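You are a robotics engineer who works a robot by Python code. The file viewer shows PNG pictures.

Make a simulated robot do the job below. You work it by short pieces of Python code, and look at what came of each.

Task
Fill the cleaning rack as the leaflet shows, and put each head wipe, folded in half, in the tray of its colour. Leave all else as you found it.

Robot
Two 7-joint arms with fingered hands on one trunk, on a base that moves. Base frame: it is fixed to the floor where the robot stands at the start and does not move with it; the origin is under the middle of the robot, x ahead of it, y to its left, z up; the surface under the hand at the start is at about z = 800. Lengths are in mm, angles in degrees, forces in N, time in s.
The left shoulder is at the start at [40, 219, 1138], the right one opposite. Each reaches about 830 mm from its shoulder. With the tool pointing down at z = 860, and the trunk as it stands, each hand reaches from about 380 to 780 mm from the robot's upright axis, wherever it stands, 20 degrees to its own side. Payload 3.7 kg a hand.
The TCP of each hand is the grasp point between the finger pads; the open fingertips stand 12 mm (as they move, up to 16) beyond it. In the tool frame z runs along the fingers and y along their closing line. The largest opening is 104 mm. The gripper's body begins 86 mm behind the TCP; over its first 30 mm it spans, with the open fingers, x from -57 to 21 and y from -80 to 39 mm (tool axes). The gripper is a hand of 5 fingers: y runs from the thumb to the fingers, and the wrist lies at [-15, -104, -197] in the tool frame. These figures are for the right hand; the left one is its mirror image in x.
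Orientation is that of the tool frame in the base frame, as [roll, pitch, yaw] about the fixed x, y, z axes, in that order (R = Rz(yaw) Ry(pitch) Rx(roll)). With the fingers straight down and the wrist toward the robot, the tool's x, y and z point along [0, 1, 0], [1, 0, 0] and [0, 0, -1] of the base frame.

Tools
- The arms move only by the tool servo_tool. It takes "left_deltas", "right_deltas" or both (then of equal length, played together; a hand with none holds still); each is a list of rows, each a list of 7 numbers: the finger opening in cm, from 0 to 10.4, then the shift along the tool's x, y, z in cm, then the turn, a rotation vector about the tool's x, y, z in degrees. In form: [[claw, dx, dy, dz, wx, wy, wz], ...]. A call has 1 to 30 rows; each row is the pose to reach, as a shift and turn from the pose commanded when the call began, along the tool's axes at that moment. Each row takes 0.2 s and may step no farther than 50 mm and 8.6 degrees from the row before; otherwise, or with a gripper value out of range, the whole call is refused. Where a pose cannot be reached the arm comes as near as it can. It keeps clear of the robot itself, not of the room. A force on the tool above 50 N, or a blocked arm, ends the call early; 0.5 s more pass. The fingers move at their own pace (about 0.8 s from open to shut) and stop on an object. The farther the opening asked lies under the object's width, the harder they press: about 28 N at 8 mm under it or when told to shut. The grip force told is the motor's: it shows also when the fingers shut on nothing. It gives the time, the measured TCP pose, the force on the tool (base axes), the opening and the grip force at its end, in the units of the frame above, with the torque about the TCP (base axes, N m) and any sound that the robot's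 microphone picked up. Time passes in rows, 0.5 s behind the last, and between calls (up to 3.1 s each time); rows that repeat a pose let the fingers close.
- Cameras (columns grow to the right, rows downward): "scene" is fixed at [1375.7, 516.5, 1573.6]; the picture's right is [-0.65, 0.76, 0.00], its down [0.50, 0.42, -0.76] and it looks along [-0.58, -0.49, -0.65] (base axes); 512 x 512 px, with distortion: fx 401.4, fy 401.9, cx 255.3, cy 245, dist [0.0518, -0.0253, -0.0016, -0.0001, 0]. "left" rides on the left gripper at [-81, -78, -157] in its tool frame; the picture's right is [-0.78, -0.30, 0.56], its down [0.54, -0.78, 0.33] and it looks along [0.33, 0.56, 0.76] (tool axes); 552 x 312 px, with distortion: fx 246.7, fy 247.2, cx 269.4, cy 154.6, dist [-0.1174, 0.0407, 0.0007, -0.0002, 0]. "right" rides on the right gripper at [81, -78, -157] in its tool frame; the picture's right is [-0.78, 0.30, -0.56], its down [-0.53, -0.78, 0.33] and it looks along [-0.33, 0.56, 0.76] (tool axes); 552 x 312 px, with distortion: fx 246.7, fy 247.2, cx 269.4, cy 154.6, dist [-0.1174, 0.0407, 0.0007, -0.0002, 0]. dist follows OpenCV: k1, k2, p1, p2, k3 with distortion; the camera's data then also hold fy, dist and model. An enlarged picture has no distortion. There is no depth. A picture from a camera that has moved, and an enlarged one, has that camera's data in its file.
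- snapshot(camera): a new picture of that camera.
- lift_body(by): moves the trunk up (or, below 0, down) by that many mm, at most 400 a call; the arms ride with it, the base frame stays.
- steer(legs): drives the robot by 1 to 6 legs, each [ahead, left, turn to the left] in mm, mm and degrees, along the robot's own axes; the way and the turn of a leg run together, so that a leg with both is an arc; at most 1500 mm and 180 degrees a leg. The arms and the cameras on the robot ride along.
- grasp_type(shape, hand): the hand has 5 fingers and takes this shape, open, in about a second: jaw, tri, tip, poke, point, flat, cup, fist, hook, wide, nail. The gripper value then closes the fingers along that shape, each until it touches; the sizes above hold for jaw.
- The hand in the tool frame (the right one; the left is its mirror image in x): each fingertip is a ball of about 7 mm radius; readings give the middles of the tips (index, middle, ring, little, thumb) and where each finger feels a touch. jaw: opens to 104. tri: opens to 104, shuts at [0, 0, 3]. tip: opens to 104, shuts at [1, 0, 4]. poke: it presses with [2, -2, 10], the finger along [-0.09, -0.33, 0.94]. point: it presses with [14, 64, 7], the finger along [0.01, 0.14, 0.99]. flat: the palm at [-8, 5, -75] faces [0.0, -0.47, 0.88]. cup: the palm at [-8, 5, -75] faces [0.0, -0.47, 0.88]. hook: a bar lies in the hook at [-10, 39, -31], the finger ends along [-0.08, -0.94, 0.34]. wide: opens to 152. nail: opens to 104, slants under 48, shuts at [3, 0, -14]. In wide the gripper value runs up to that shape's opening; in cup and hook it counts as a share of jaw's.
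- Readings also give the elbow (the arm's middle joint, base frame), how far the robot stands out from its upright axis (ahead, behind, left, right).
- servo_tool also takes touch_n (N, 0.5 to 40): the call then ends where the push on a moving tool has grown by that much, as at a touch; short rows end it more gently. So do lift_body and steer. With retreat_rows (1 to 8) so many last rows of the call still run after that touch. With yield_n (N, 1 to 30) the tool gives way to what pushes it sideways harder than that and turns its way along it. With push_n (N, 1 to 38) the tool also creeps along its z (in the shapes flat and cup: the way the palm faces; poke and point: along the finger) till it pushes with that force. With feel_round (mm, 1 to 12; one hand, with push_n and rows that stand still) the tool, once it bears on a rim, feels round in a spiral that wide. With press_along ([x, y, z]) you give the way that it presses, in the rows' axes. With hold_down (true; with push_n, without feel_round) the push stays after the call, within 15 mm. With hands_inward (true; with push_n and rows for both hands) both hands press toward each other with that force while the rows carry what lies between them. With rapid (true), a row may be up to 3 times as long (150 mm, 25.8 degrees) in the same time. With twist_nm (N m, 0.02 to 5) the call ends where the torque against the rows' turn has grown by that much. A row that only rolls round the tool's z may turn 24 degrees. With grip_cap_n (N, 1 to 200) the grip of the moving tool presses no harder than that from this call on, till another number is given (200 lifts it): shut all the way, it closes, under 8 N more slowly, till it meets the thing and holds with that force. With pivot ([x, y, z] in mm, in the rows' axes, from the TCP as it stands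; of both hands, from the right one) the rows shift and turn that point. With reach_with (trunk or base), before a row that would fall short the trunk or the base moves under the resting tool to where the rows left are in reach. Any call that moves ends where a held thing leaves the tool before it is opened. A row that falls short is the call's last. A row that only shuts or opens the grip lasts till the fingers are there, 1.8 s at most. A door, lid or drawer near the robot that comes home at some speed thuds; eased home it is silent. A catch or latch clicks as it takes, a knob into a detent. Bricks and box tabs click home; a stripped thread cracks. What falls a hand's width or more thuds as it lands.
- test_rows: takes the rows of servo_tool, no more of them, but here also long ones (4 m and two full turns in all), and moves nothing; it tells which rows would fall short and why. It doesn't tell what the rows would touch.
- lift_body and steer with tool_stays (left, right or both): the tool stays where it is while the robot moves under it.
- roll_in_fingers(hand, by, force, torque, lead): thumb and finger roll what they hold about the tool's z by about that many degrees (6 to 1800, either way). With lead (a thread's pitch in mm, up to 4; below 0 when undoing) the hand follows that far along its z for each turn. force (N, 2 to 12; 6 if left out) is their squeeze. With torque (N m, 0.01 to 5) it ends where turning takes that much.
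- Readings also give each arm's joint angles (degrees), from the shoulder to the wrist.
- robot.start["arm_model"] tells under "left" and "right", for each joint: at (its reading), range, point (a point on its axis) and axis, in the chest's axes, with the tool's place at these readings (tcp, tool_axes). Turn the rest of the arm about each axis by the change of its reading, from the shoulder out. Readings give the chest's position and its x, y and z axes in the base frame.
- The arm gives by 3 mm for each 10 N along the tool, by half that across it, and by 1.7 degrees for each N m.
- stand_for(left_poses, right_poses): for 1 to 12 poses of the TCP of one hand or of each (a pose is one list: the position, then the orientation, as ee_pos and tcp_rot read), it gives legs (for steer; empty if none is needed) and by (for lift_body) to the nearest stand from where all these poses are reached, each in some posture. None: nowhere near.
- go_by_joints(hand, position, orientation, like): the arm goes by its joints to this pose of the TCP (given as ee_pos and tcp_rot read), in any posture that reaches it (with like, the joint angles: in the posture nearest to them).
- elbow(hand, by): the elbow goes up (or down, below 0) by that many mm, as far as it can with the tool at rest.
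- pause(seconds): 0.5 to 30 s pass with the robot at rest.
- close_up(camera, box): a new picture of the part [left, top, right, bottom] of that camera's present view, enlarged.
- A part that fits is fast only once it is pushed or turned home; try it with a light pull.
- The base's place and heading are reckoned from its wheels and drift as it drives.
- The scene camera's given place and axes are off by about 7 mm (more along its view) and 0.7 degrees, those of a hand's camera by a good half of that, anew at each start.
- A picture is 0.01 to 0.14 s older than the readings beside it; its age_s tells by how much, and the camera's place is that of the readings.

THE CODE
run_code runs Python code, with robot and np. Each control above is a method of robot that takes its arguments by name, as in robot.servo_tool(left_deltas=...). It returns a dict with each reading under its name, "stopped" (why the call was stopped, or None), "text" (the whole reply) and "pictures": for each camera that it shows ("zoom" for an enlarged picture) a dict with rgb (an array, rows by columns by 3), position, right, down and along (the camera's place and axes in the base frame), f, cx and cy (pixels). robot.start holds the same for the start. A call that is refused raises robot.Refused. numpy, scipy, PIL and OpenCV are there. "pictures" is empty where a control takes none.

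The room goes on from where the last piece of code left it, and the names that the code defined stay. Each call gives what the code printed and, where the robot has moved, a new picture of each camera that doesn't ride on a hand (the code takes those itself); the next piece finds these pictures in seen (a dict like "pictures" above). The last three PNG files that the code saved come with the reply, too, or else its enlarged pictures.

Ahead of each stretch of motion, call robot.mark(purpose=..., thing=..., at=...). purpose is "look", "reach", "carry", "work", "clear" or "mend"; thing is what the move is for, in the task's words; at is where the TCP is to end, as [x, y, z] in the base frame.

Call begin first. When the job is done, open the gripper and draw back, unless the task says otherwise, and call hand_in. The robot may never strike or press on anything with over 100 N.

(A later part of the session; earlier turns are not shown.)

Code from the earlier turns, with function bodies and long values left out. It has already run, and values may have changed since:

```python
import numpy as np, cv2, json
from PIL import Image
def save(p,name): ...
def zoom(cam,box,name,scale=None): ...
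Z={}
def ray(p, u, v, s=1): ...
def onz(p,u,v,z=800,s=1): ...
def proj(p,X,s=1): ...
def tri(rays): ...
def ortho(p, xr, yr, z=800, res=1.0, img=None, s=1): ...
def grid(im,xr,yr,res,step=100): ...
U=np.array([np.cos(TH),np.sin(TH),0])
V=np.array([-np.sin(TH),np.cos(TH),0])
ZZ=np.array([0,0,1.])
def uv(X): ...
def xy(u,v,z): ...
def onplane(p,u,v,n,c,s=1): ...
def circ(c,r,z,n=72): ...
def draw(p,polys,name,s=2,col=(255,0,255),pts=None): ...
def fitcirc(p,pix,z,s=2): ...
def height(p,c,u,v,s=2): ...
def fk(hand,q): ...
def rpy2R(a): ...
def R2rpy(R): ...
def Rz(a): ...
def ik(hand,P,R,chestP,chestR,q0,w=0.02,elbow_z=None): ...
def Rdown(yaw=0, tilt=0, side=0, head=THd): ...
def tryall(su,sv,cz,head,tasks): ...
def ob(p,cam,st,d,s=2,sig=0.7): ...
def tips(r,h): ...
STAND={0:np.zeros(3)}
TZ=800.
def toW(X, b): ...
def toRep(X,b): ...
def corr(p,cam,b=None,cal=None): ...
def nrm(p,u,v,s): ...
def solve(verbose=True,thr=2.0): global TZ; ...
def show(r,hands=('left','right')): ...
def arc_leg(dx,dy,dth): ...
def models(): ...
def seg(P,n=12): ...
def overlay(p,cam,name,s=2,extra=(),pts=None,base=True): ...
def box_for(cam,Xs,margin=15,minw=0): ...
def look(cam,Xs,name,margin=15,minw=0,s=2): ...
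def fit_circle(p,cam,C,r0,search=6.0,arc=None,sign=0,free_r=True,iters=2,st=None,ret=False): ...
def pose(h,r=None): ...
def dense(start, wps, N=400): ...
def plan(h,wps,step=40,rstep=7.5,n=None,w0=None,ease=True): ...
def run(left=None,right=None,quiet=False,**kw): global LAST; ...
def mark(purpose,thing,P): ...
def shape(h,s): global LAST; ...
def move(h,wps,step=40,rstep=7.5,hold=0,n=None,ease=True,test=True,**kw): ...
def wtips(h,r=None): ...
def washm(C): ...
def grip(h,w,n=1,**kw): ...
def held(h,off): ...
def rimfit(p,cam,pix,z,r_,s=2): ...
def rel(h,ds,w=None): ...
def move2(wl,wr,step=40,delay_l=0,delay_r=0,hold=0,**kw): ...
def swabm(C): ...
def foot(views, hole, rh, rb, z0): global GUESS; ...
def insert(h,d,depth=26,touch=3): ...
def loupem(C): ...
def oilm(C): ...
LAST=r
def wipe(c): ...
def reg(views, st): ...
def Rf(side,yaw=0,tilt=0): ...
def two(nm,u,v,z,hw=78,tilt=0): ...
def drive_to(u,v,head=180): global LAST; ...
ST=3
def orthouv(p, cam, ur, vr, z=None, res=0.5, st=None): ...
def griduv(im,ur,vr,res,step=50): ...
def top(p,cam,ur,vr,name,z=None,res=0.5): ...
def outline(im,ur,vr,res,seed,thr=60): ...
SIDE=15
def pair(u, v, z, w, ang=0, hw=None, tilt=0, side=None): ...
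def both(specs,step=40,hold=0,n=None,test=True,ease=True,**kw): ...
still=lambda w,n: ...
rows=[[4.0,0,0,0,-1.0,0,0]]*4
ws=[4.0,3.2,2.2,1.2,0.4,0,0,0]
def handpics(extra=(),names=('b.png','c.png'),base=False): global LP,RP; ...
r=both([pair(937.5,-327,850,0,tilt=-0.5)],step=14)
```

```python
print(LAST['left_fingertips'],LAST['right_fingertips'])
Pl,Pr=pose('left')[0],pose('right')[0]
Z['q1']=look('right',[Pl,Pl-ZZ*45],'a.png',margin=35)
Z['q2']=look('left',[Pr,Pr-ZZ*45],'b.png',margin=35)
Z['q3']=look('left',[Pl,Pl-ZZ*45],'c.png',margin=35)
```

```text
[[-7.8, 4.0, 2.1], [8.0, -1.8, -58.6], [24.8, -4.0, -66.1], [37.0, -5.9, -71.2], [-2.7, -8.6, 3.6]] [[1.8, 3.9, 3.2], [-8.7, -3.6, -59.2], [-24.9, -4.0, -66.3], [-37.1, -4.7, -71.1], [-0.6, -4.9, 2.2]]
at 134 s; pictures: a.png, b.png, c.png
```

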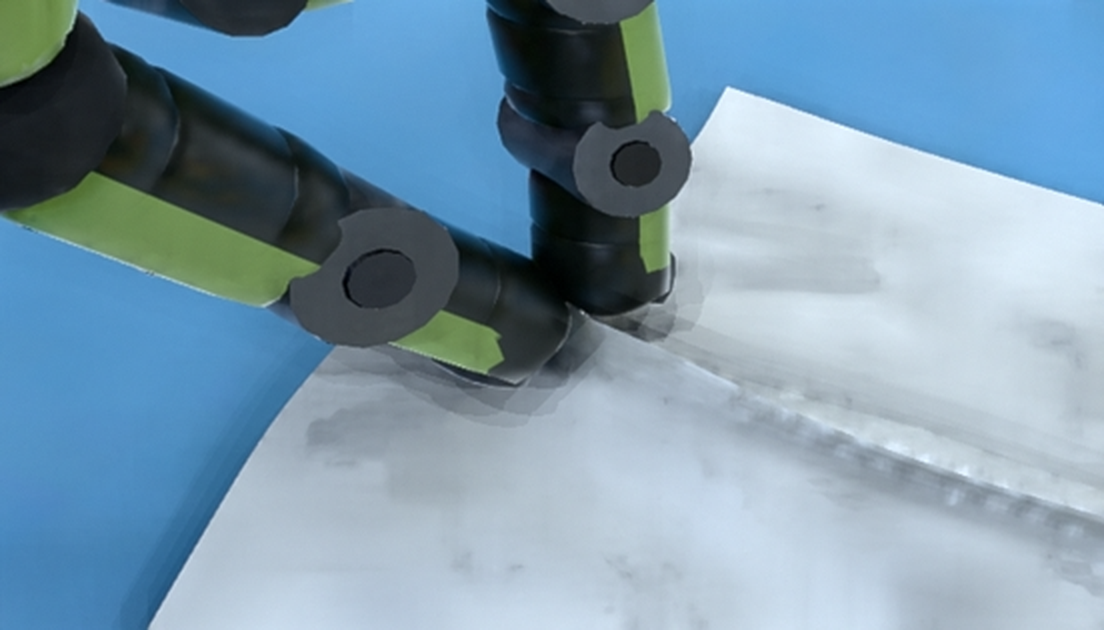

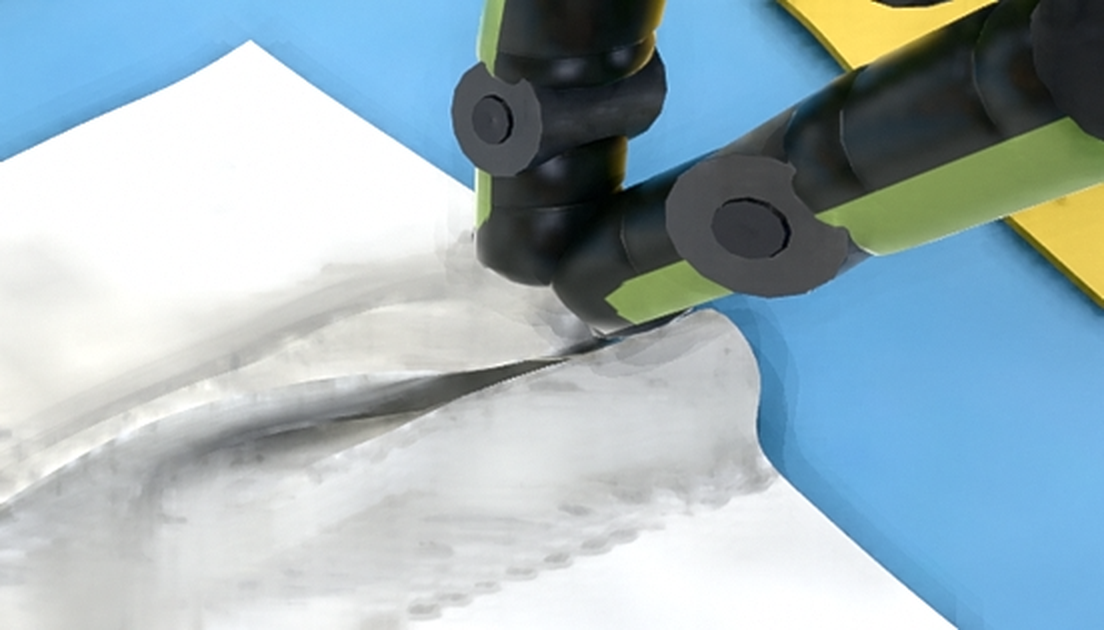

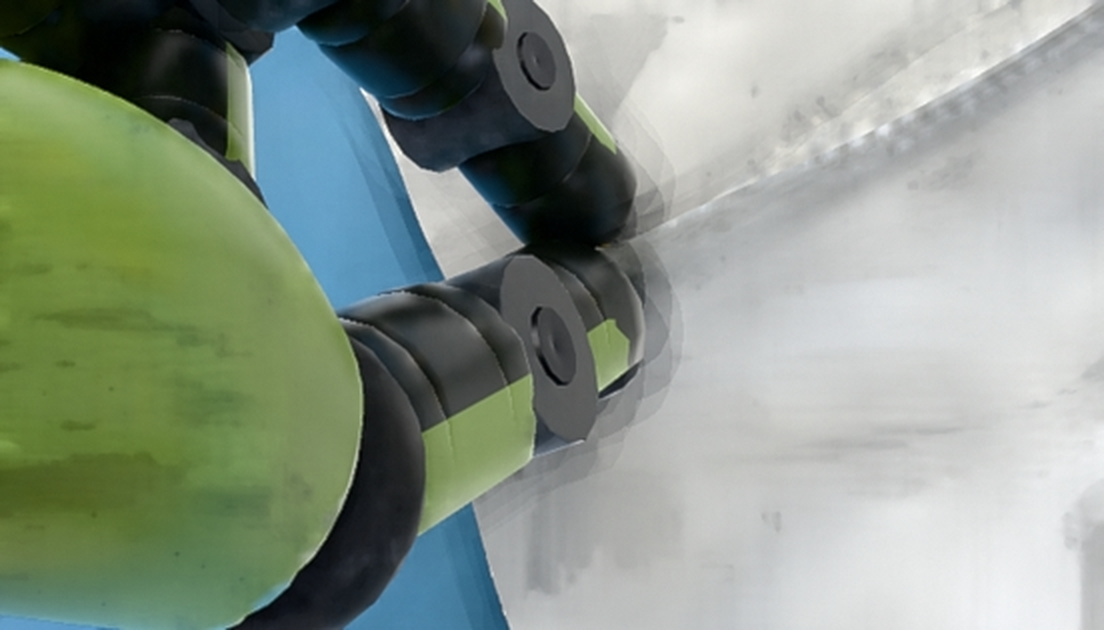

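```python
ur=(810,1080);vr=(-460,-190)
a=griduv(orthouv(LP,'left',ur,vr),ur,vr,0.5,20); b=griduv(orthouv(RP,'right',ur,vr),ur,vr,0.5,20)
Image.fromarray(np.hstack([a,b])).save('a.png')
Z['c2']=look('scene',[xy(880,-240,800),xy(1000,-240,800)],'b.png',margin=5)
def stereo(*obs):
    X,e=tri([ray(corr(p,cam,STAND[ST]),u,v,2) for p,cam,u,v in obs]); return uv(X),e
print('far right corner',stereo((LP,'left',822,149),(Z['c1'],'scene',838,564)))
print('near right corner',stereo((RP,'right',499,630),(Z['c1'],'scene',373,725)))
print('near ridge at edge',stereo((Z['q2'],'left',712,311),(Z['c1'],'scene',572,621)))
print('near base at edge',stereo((Z['q2'],'left',775,470),(Z['c1'],'scene',535,672)))
q=corr(Z['c1'],'scene')
for nm,w in dict(nearbase=(535,672),nearridge=(572,621),valley=(606,637),farridge=(618,613),farbase=(690,626),farcorner=(838,564),nearcorner=(373,725)).items(): print(nm,uv(onplane(q,*w,V,-228,2)))
print('left apex',stereo((Z['q1'],'right',572,305),(Z['q3'],'left',600,247)))
```

```text
far right corner (array([ 862.4, -233.8,  802.1]), [2.4, 2.4])
near right corner (array([1020.8, -222.5,  802.3]), [0.8, 0.8])
near ridge at edge (array([ 949.2, -226.7,  816.1]), [4.6, 4.6])
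near base at edge (array([ 966.2, -226.4,  801.2]), [2.9, 2.9])
nearbase [ 968.7 -228.   799.5]
nearridge [ 953.3 -228.   813.8]
valley [ 944.3 -228.   804.2]
farridge [ 938.7 -228.   811.5]
farbase [ 917.4 -228.   798.6]
farcorner [ 865.7 -228.   804.5]
nearcorner [1021.1 -228.   798.6]
left apex (array([ 944.4, -394.9,  845.1]), [0.7, 0.7])
at 134 s; pictures: a.png, b.png
```

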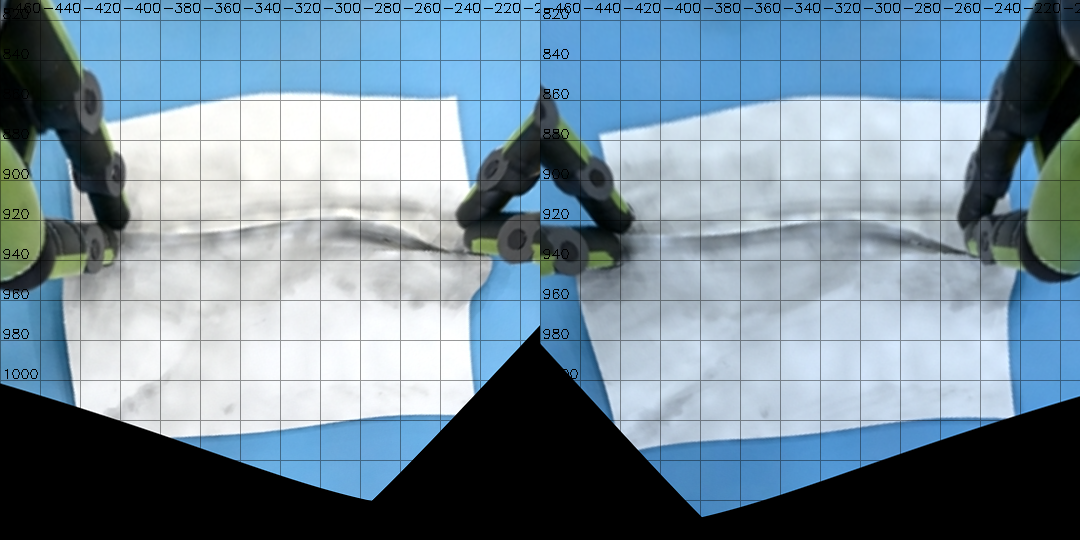

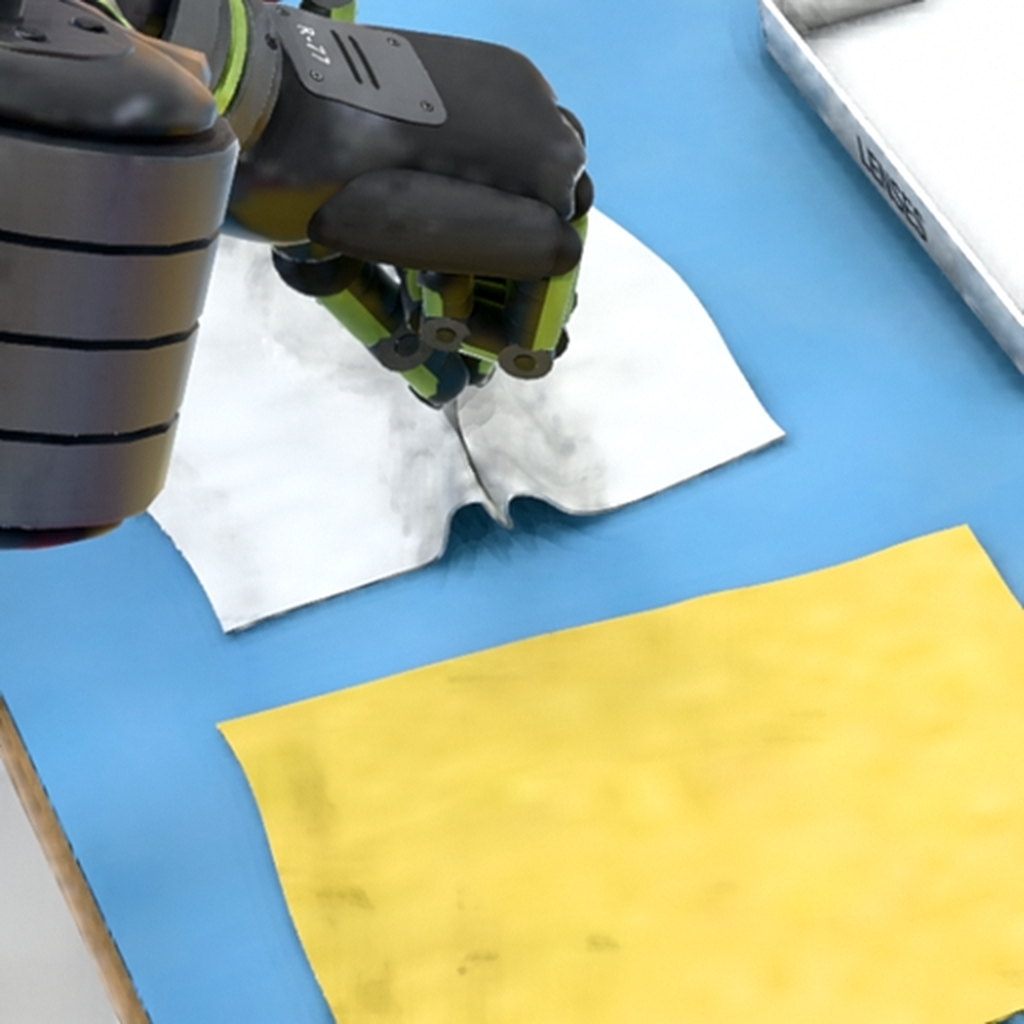

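```python
TI=-0.7
def one(h,u,v,z,w,ang=0,tilt=TI,side=None):
    side=SIDE if side is None else side
    return (xy(u,v,z),Rf(-side if h=='left' else side,ang,tilt),w)
mark('mend','white head wipe',xy(898,-403,820))
r=both([(one('left',955,-403,817,0),one('right',912,-249,840,4))],step=14)
r=both([(one('left',955,-403,819,22),one('right',900,-249,832,4)),(one('left',940,-403,834,22),one('right',892,-249,826,4)),(one('left',898,-403,822,4),one('right',885,-249,822,4))],step=16)
Z['c1']=look('scene',[xy(840,-430,800),xy(1040,-230,800),xy(1040,-430,860),xy(840,-230,800)],'a.png',margin=10)
handpics([wipe('w')])
```

```text
t 135.7 stopped None
left uv [ 975.8 -424.4  816.7] rot [-179.3, 14.9, -108.3] F [-0.2, 0.9, 0.3] w 1.7 g 12.9 elb [1178.8 -765.  1036.8] q [42.3, 46.1, -78.0, 121.5, 16.4, -65.5, 86.5]
right uv [ 934.  -272.7  840.7] rot [-179.1, -15.0, -108.4] F [-0.3, -0.2, -0.7] w 4.6 g 0.1 elb [1094.4   69.3 1111.8] q [70.1, 37.9, -102.4, 114.6, -154.7, 61.2, -77.9]
  > left joints allow a turn about the tool's z of: [70.0, -100.0]
  > right joints allow a turn about the tool's z of: [330.0, -110.0]
  world left [ 954.8 -401.1  816.7] err [-0.2  1.9 -0.3] tips [ 950.9 -393.   816.6] [ 963.5 -397.6  814. ]
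  world right [ 913.  -249.4  840.7] err [ 1.  -0.4  0.7] tips [ 904.2 -251.7  836.8] [ 922.6 -250.4  838. ]
t 137.8 stopped None
left uv [ 917.5 -428.2  822.8] rot [-179.3, 14.9, -107.8] F [-0.5, 0.1, 0.8] w 3.5 g 0.2 elb [1158.  -751.2 1044.5] q [47.9, 43.2, -76.6, 111.5, 24.3, -61.0, 80.9]
right uv [ 905.9 -273.7  821.5] rot [-179.4, -15.3, -108.7] F [0.1, -0.1, -0.1] w 4.3 g 0.2 elb [1092.1   57.7 1105.6] q [69.2, 35.6, -102.3, 107.1, -154.3, 56.5, -79.7]
  > left joints allow a turn about the tool's z of: [40.0, -120.0]
  > right joints allow a turn about the tool's z of: [340.0, -110.0]
  world left [ 896.6 -404.9  822.8] err [-1.4 -1.9  0.8] tips [ 887.2 -402.9  819.4] [ 905.1 -404.3  819.6]
  world right [ 884.9 -250.4  821.5] err [-0.1 -1.4 -0.5] tips [ 876.1 -252.6  817.7] [ 894.5 -251.4  818.8]
at 138 s; pictures: scene, a.png, b.png, c.png
```

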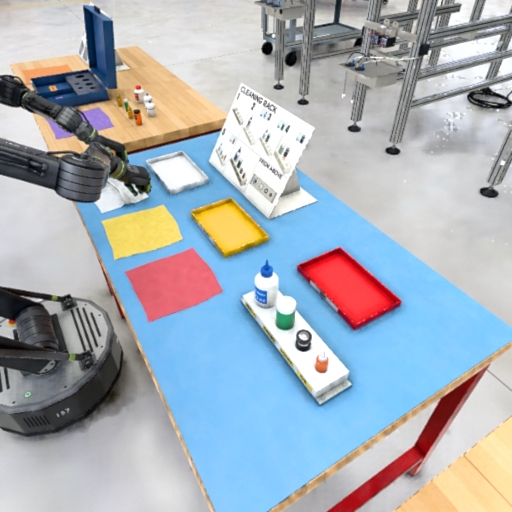

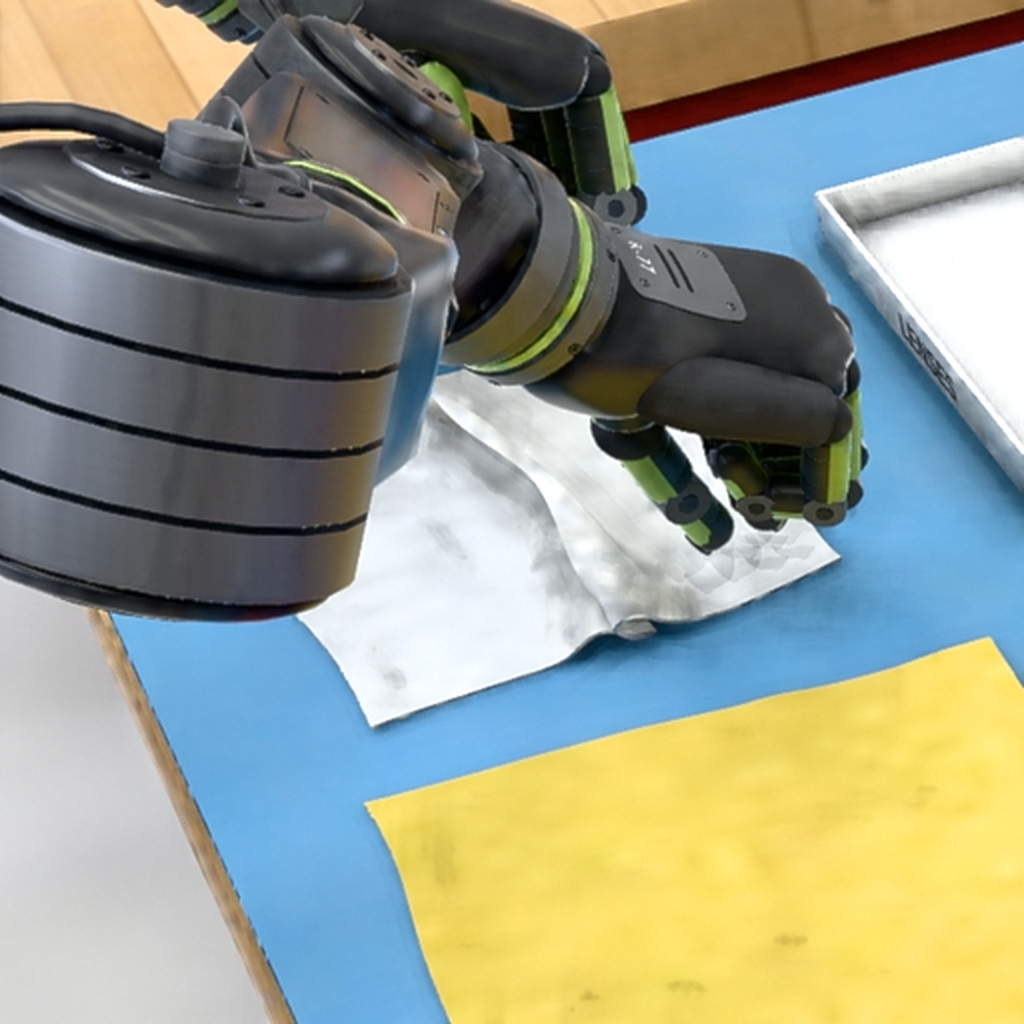

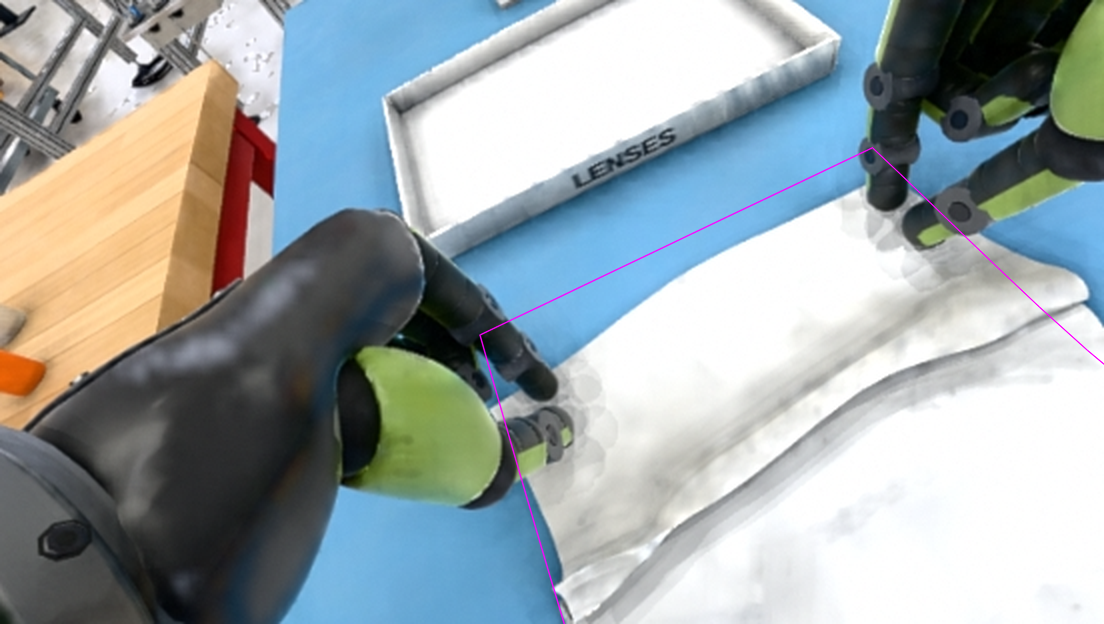

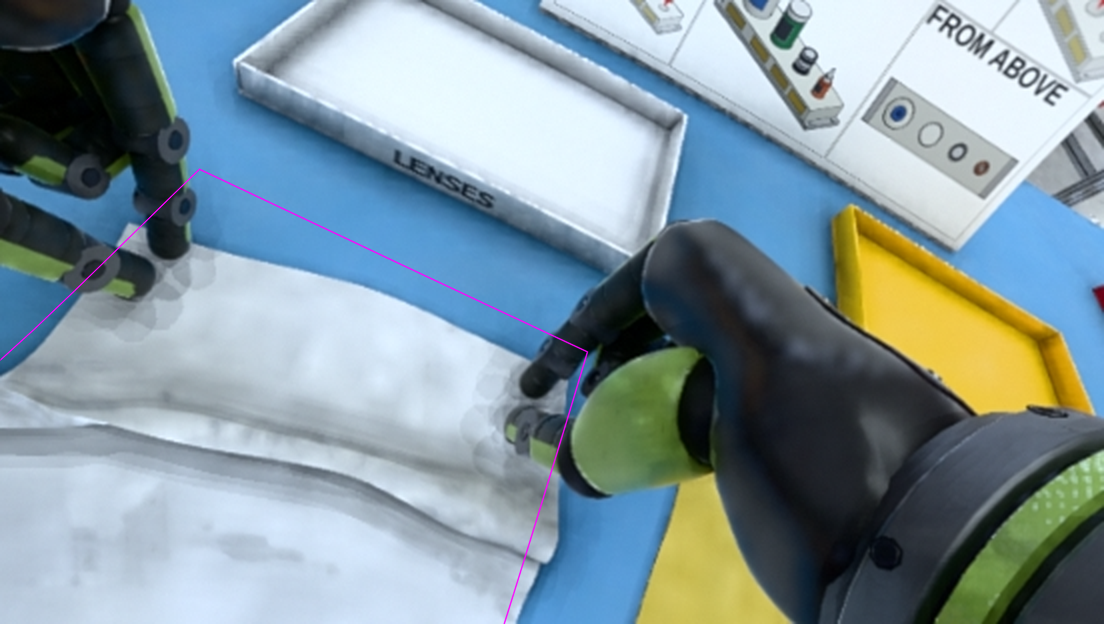

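```python
dl=[-ZZ*4,-ZZ*8,-ZZ*9,-ZZ*9]+[-ZZ*9-U*x for x in (6,16,27,38,49,57,60)]
dr=[-ZZ*4,-ZZ*7,-ZZ*8,-ZZ*8]+[-ZZ*8-U*x*46/60 for x in (6,16,27,38,49,57,60)]
r=run(left=rel('left',dl),right=rel('right',dr),push_n=3)
for h in('left','right'): print(h,uv(pose(h)[0]))
Z['c1']=look('scene',[xy(820,-430,800),xy(1040,-230,800),xy(1040,-430,860),xy(820,-230,800)],'a.png',margin=10)
handpics([wipe('w')])
```

```text
t 140.5 stopped None
left uv [ 856.9 -426.3  812.9] rot [-179.3, 14.9, -107.8] F [1.6, -1.0, 4.5] w 4.3 g 0.1 elb [1131.2 -726.4 1045.3] q [51.2, 37.6, -75.4, 97.2, 30.3, -55.0, 73.3]
right uv [ 859.2 -273.8  812.9] rot [-179.5, -15.3, -108.7] F [1.4, -0.1, 3.1] w 1.5 g 0.0 elb [1077.8   38.  1105.5] q [70.1, 32.0, -102.0, 95.8, -149.5, 49.8, -84.8]
  > left_touch: [-, -, -, -, [5.8, -14.7, 11.8]]
  > right_touch: [-, -, -, -, [-6.3, -10.2, 11.1]]
  > left joints allow a turn about the tool's z of: [30.0, -150.0]
  > right joints allow a turn about the tool's z of: [140.0, -110.0]
left [ 835.9 -403.   812.9]
right [ 838.3 -250.4  812.9]
at 140 s; pictures: scene, a.png, b.png, c.png
```

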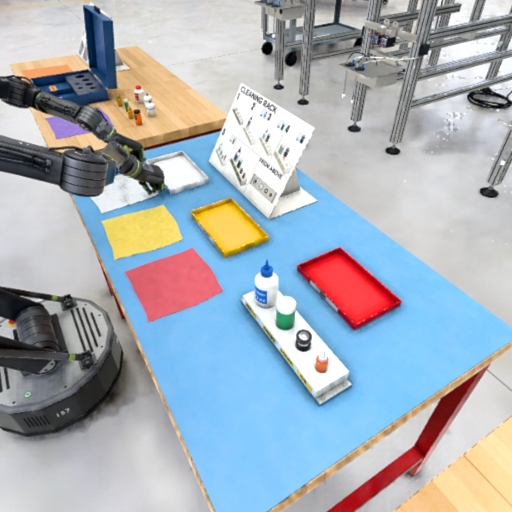

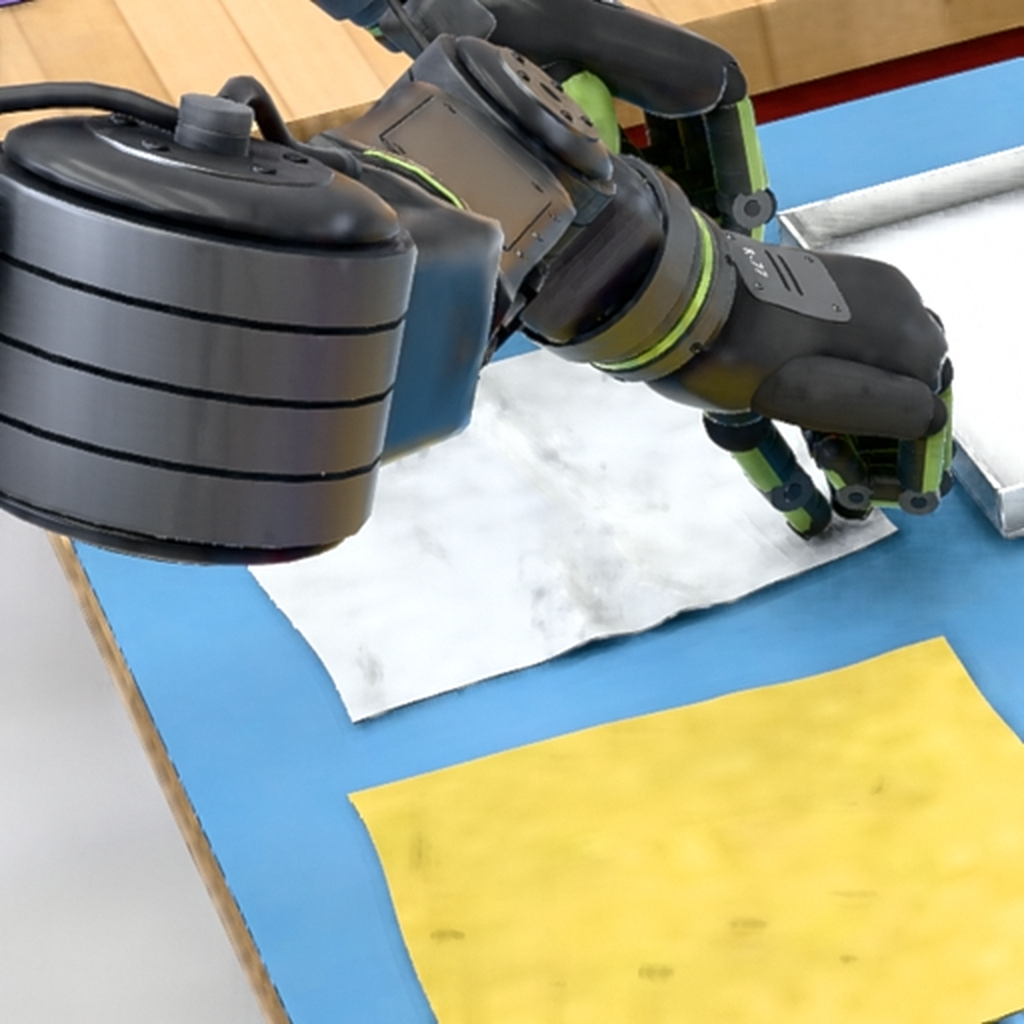

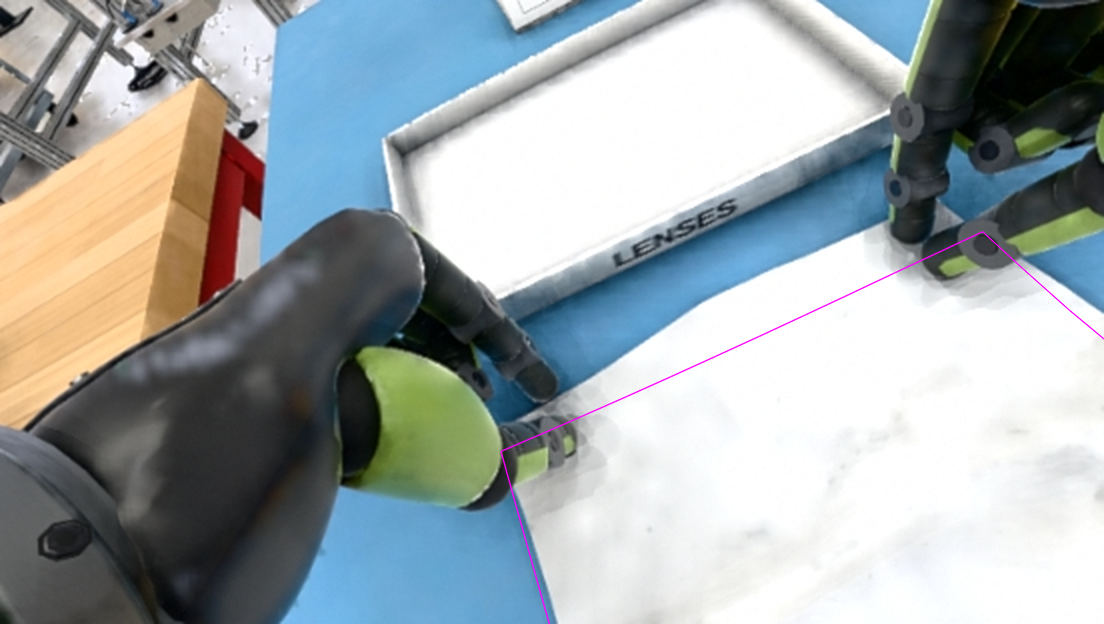

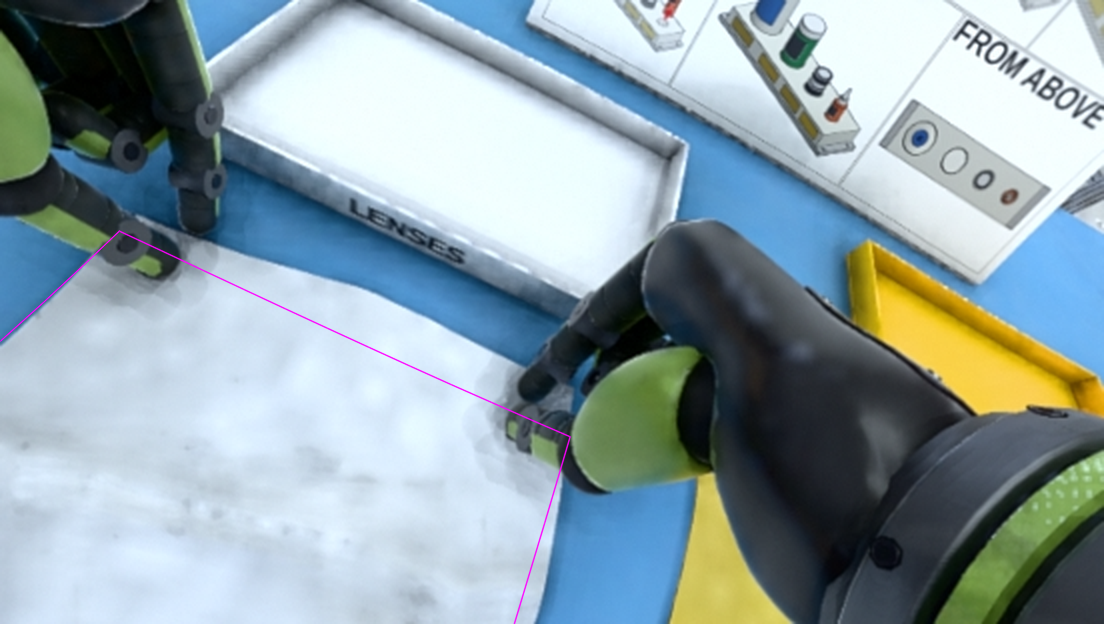

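```python
q=corr(Z['c1'],'scene'); print(uv(onz(q,355,722,TZ+2,2)),uv(onz(q,898,530,TZ+2,2)))
mark('reach','white head wipe',xy(922,-249,812))
r=both([(one('left',848,-403,826,10,tilt=-0.4),one('right',848,-250,826,10,tilt=-0.4)),(one('left',905,-403,829,22,tilt=-0.4),one('right',900,-249,829,22,tilt=-0.4)),(one('left',930,-403,820,22,tilt=-0.4),one('right',921,-248,820,22,tilt=-0.4))],step=25)
handpics([wipe('w')])
ur=(800,1070);vr=(-460,-190)
a=griduv(orthouv(LP,'left',ur,vr),ur,vr,0.5,20); b=griduv(orthouv(RP,'right',ur,vr),ur,vr,0.5,20)
Image.fromarray(np.hstack([a,b])).save('a.png')
```

```text
[1022.  -222.8  801.4] [ 826.6 -236.1  801.4]
t 142.2 stopped None
left uv [ 952.  -427.4  818.9] rot [-179.7, 15.1, -108.5] F [-0.6, -0.4, -0.1] w 23.5 g 0.1 elb [1174.2 -760.  1040.4] q [43.5, 45.2, -76.4, 117.5, 19.3, -63.0, 83.7]
right uv [ 941.3 -271.   818.5] rot [-179.7, -14.9, -108.6] F [-0.2, -0.3, 0.8] w 21.3 g 0.0 elb [1097.8   68.6 1098.1] q [66.3, 37.8, -102.7, 114.1, -159.9, 61.3, -76.1]
  > left joints allow a turn about the tool's z of: [50.0, -110.0]
  > right joints allow a turn about the tool's z of: [340.0, -110.0]
  world left [ 931.1 -404.1  818.9] err [ 1.1 -1.1 -1.1] tips [ 913.  -403.1  815.2] [ 949.3 -403.3  815.9]
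  world right [ 920.4 -247.7  818.5] err [-0.6  0.3 -1.5] tips [ 903.2 -249.4  814.6] [ 939.3 -248.7  815.7]
at 142 s; pictures: scene, b.png, c.png, a.png
```

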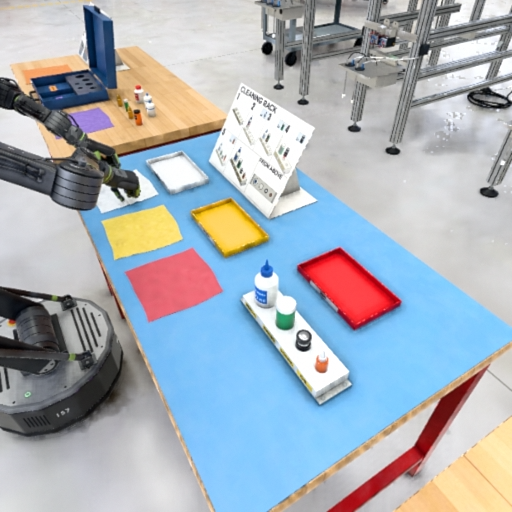

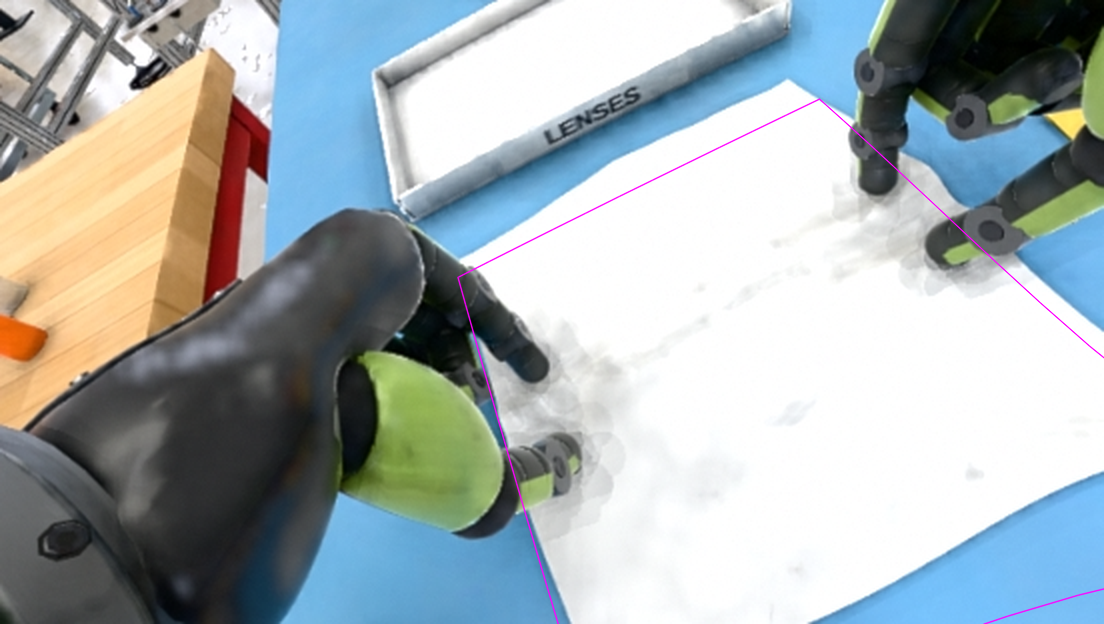

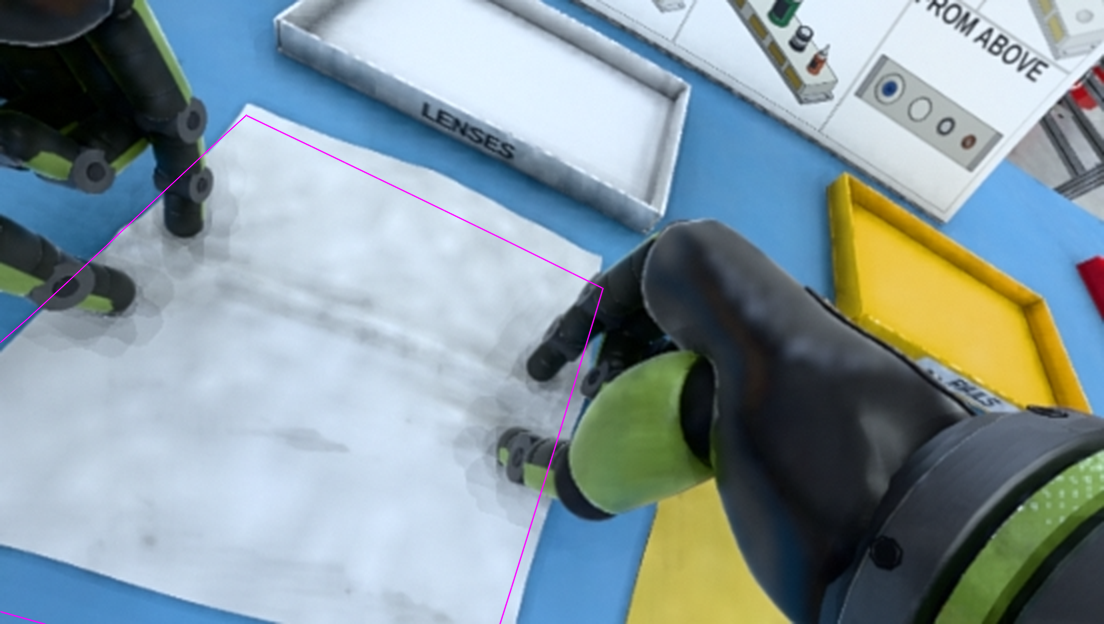

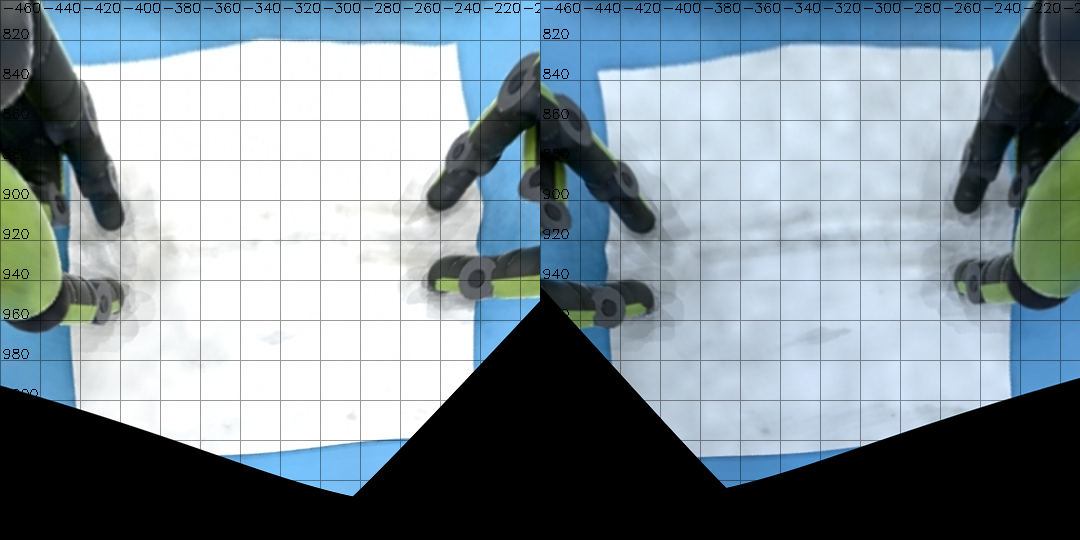

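```python
mark('work','white head wipe',xy(921,-248,812))
rows=[[2.2,0,0,0.3,0.3,0,0]]+[[2.2,0,0,0.5,0.5,0,0]]*4
r=run(left=rows,right=rows,push_n=9)
for h in('left','right'): print(h,uv(pose(h)[0]),'tips',uv(wtips(h)[0]),uv(wtips(h)[4]),r[h+'_wrist_torque'])
```

```text
t 143.7 stopped None
left uv [ 953.2 -423.   812.4] rot [-178.8, 15.0, -108.5] F [1.9, -2.9, 9.3] w 18.4 g 2.8 elb [1171.7 -756.5 1033.5] q [43.1, 44.2, -76.6, 116.0, 19.6, -62.5, 83.1]
right uv [ 941.8 -275.2  812.2] rot [-179.3, -14.8, -108.1] F [-0.2, 0.4, 9.7] w 22.1 g 0.0 elb [1100.3   67.2 1091.5] q [65.8, 36.9, -102.9, 112.3, -159.5, 60.1, -76.8]
  > left_mean force: [2.05, -3.82, 10.41]
  > left_touch: [-, -, -, -, [6.2, -16.1, 10.5]]
  > right_mean force: [0.78, 1.94, 10.4]
  > right_touch: [[-5.1, 17.7, 11.0], -, -, -, -]
  > left joints allow a turn about the tool's z of: [50.0, -110.0]
  > right joints allow a turn about the tool's z of: [340.0, -110.0]
left [ 932.3 -399.7  812.4] tips [ 922.3 -396.5  810.4] [ 947.2 -399.3  811.4] [-0.1, -0.19, -0.04]
right [ 920.9 -251.9  812.2] tips [ 904.1 -252.9  808. ] [ 939.9 -252.6  809.5] [0.08, 0.1, 0.0]
at 144 s; pictures: scene
```

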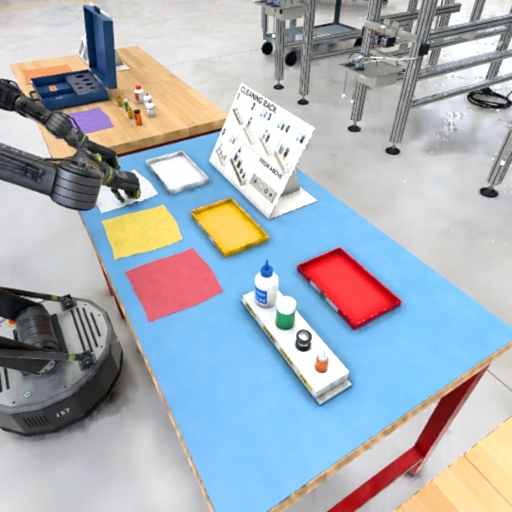

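```python
print(LAST['left_fingertips'],LAST['right_fingertips'])
Pl,Pr=pose('left')[0],pose('right')[0]
Z['q1']=look('right',[Pl+U*30,Pl-U*30,Pl+ZZ*30],'a.png',margin=25)
Z['q2']=look('left',[Pr+U*30,Pr-U*30,Pr+ZZ*30],'b.png',margin=25)
LP=robot.snapshot(camera='left')['pictures']['left']; RP=robot.snapshot(camera='right')['pictures']['right']
a=griduv(orthouv(LP,'left',ur,vr),ur,vr,0.5,20); b=griduv(orthouv(RP,'right',ur,vr),ur,vr,0.5,20)
Image.fromarray(np.hstack([a,b])).save('c.png')
```

```text
[[-2.5, 10.0, 2.5], [8.0, -3.3, -52.0], [24.4, -7.0, -60.3], [36.0, -8.1, -65.6], [-0.2, -14.9, 1.4]] [[-0.2, 16.9, 4.1], [-9.4, -2.5, -47.5], [-24.9, -7.3, -55.1], [-35.2, -9.7, -61.7], [0.1, -18.9, 3.0]]
at 144 s; pictures: a.png, b.png, c.png
```

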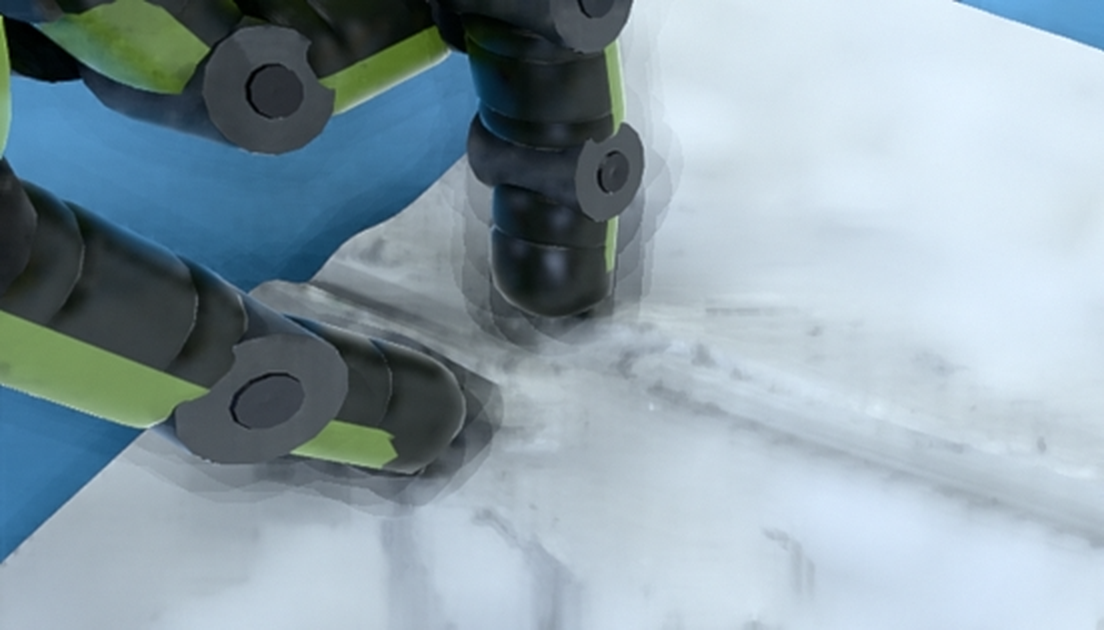

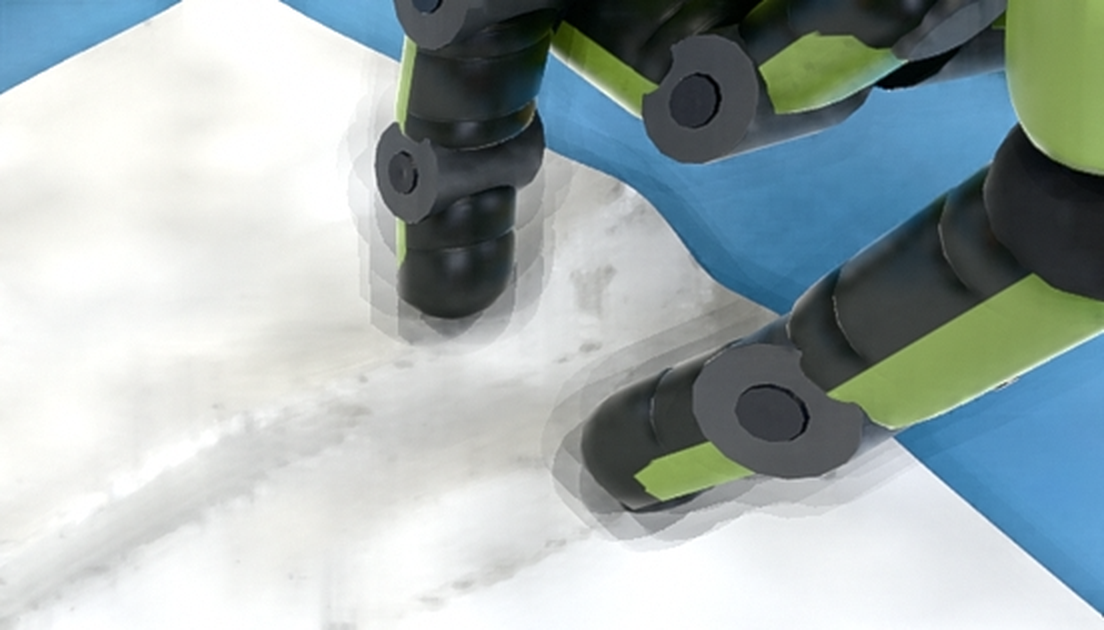

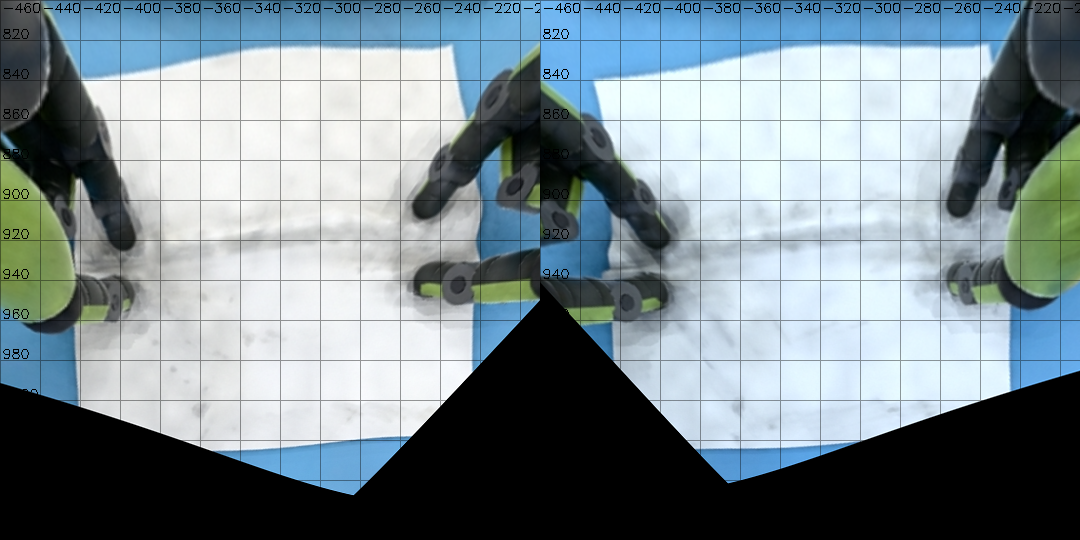

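```python
ws=[1.4,0.7,0,0,0,0]
r=run(left=[[w,0,0,0,0.8,0,0] for w in ws],right=[[w,0,0,0,0.2,0,0] for w in ws],push_n=6,grip_cap_n=14)
for h in('left','right'): print(h,uv(pose(h)[0]),'tips',uv(wtips(h)[0]),uv(wtips(h)[4]),r[h+'_wrist_torque'],r[h+'_fingertips'][0],r[h+'_fingertips'][4])
Pl,Pr=pose('left')[0],pose('right')[0]
Z['q1']=look('right',[Pl+U*30,Pl-U*30,Pl+ZZ*30],'a.png',margin=25)
Z['q2']=look('left',[Pr+U*30,Pr-U*30,Pr+ZZ*30],'b.png',margin=25)
Z['c2']=look('scene',[xy(880,-240,800),xy(1000,-240,800)],'c.png',margin=5)
```

```text
t 146.0 stopped None
left uv [ 952.  -423.4  809.1] rot [-178.3, 15.2, -108.3] F [0.9, 0.4, 5.9] w 9.2 g 13.7 elb [1172.2 -754.5 1030.1] q [43.2, 44.2, -76.4, 115.5, 20.4, -62.0, 82.8]
right uv [ 942.9 -273.9  809.5] rot [-179.1, -14.8, -108.2] F [0.4, -0.5, 7.1] w 8.0 g 14.4 elb [1099.6   65.5 1094.3] q [65.6, 36.9, -103.0, 112.2, -159.6, 60.1, -76.7]
  > left_mean force: [0.66, -0.37, 5.35]
  > right_mean force: [1.11, 0.25, 5.5]
  > left joints allow a turn about the tool's z of: [50.0, -110.0]
  > right joints allow a turn about the tool's z of: [340.0, -110.0]
left [ 931.  -400.1  809.1] tips [ 927.1 -397.5  807.8] [ 936.9 -401.1  808.4] [-0.01, -0.08, 0.03] [-2.2, 4.0, 1.8] [1.1, -5.8, 0.6]
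right [ 922.  -250.6  809.5] tips [ 918.5 -253.9  808.5] [ 927.5 -251.8  808.4] [0.0, -0.04, 0.02] [2.9, 3.5, 1.7] [0.9, -5.5, 1.5]
at 146 s; pictures: scene, a.png, b.png, c.png
```

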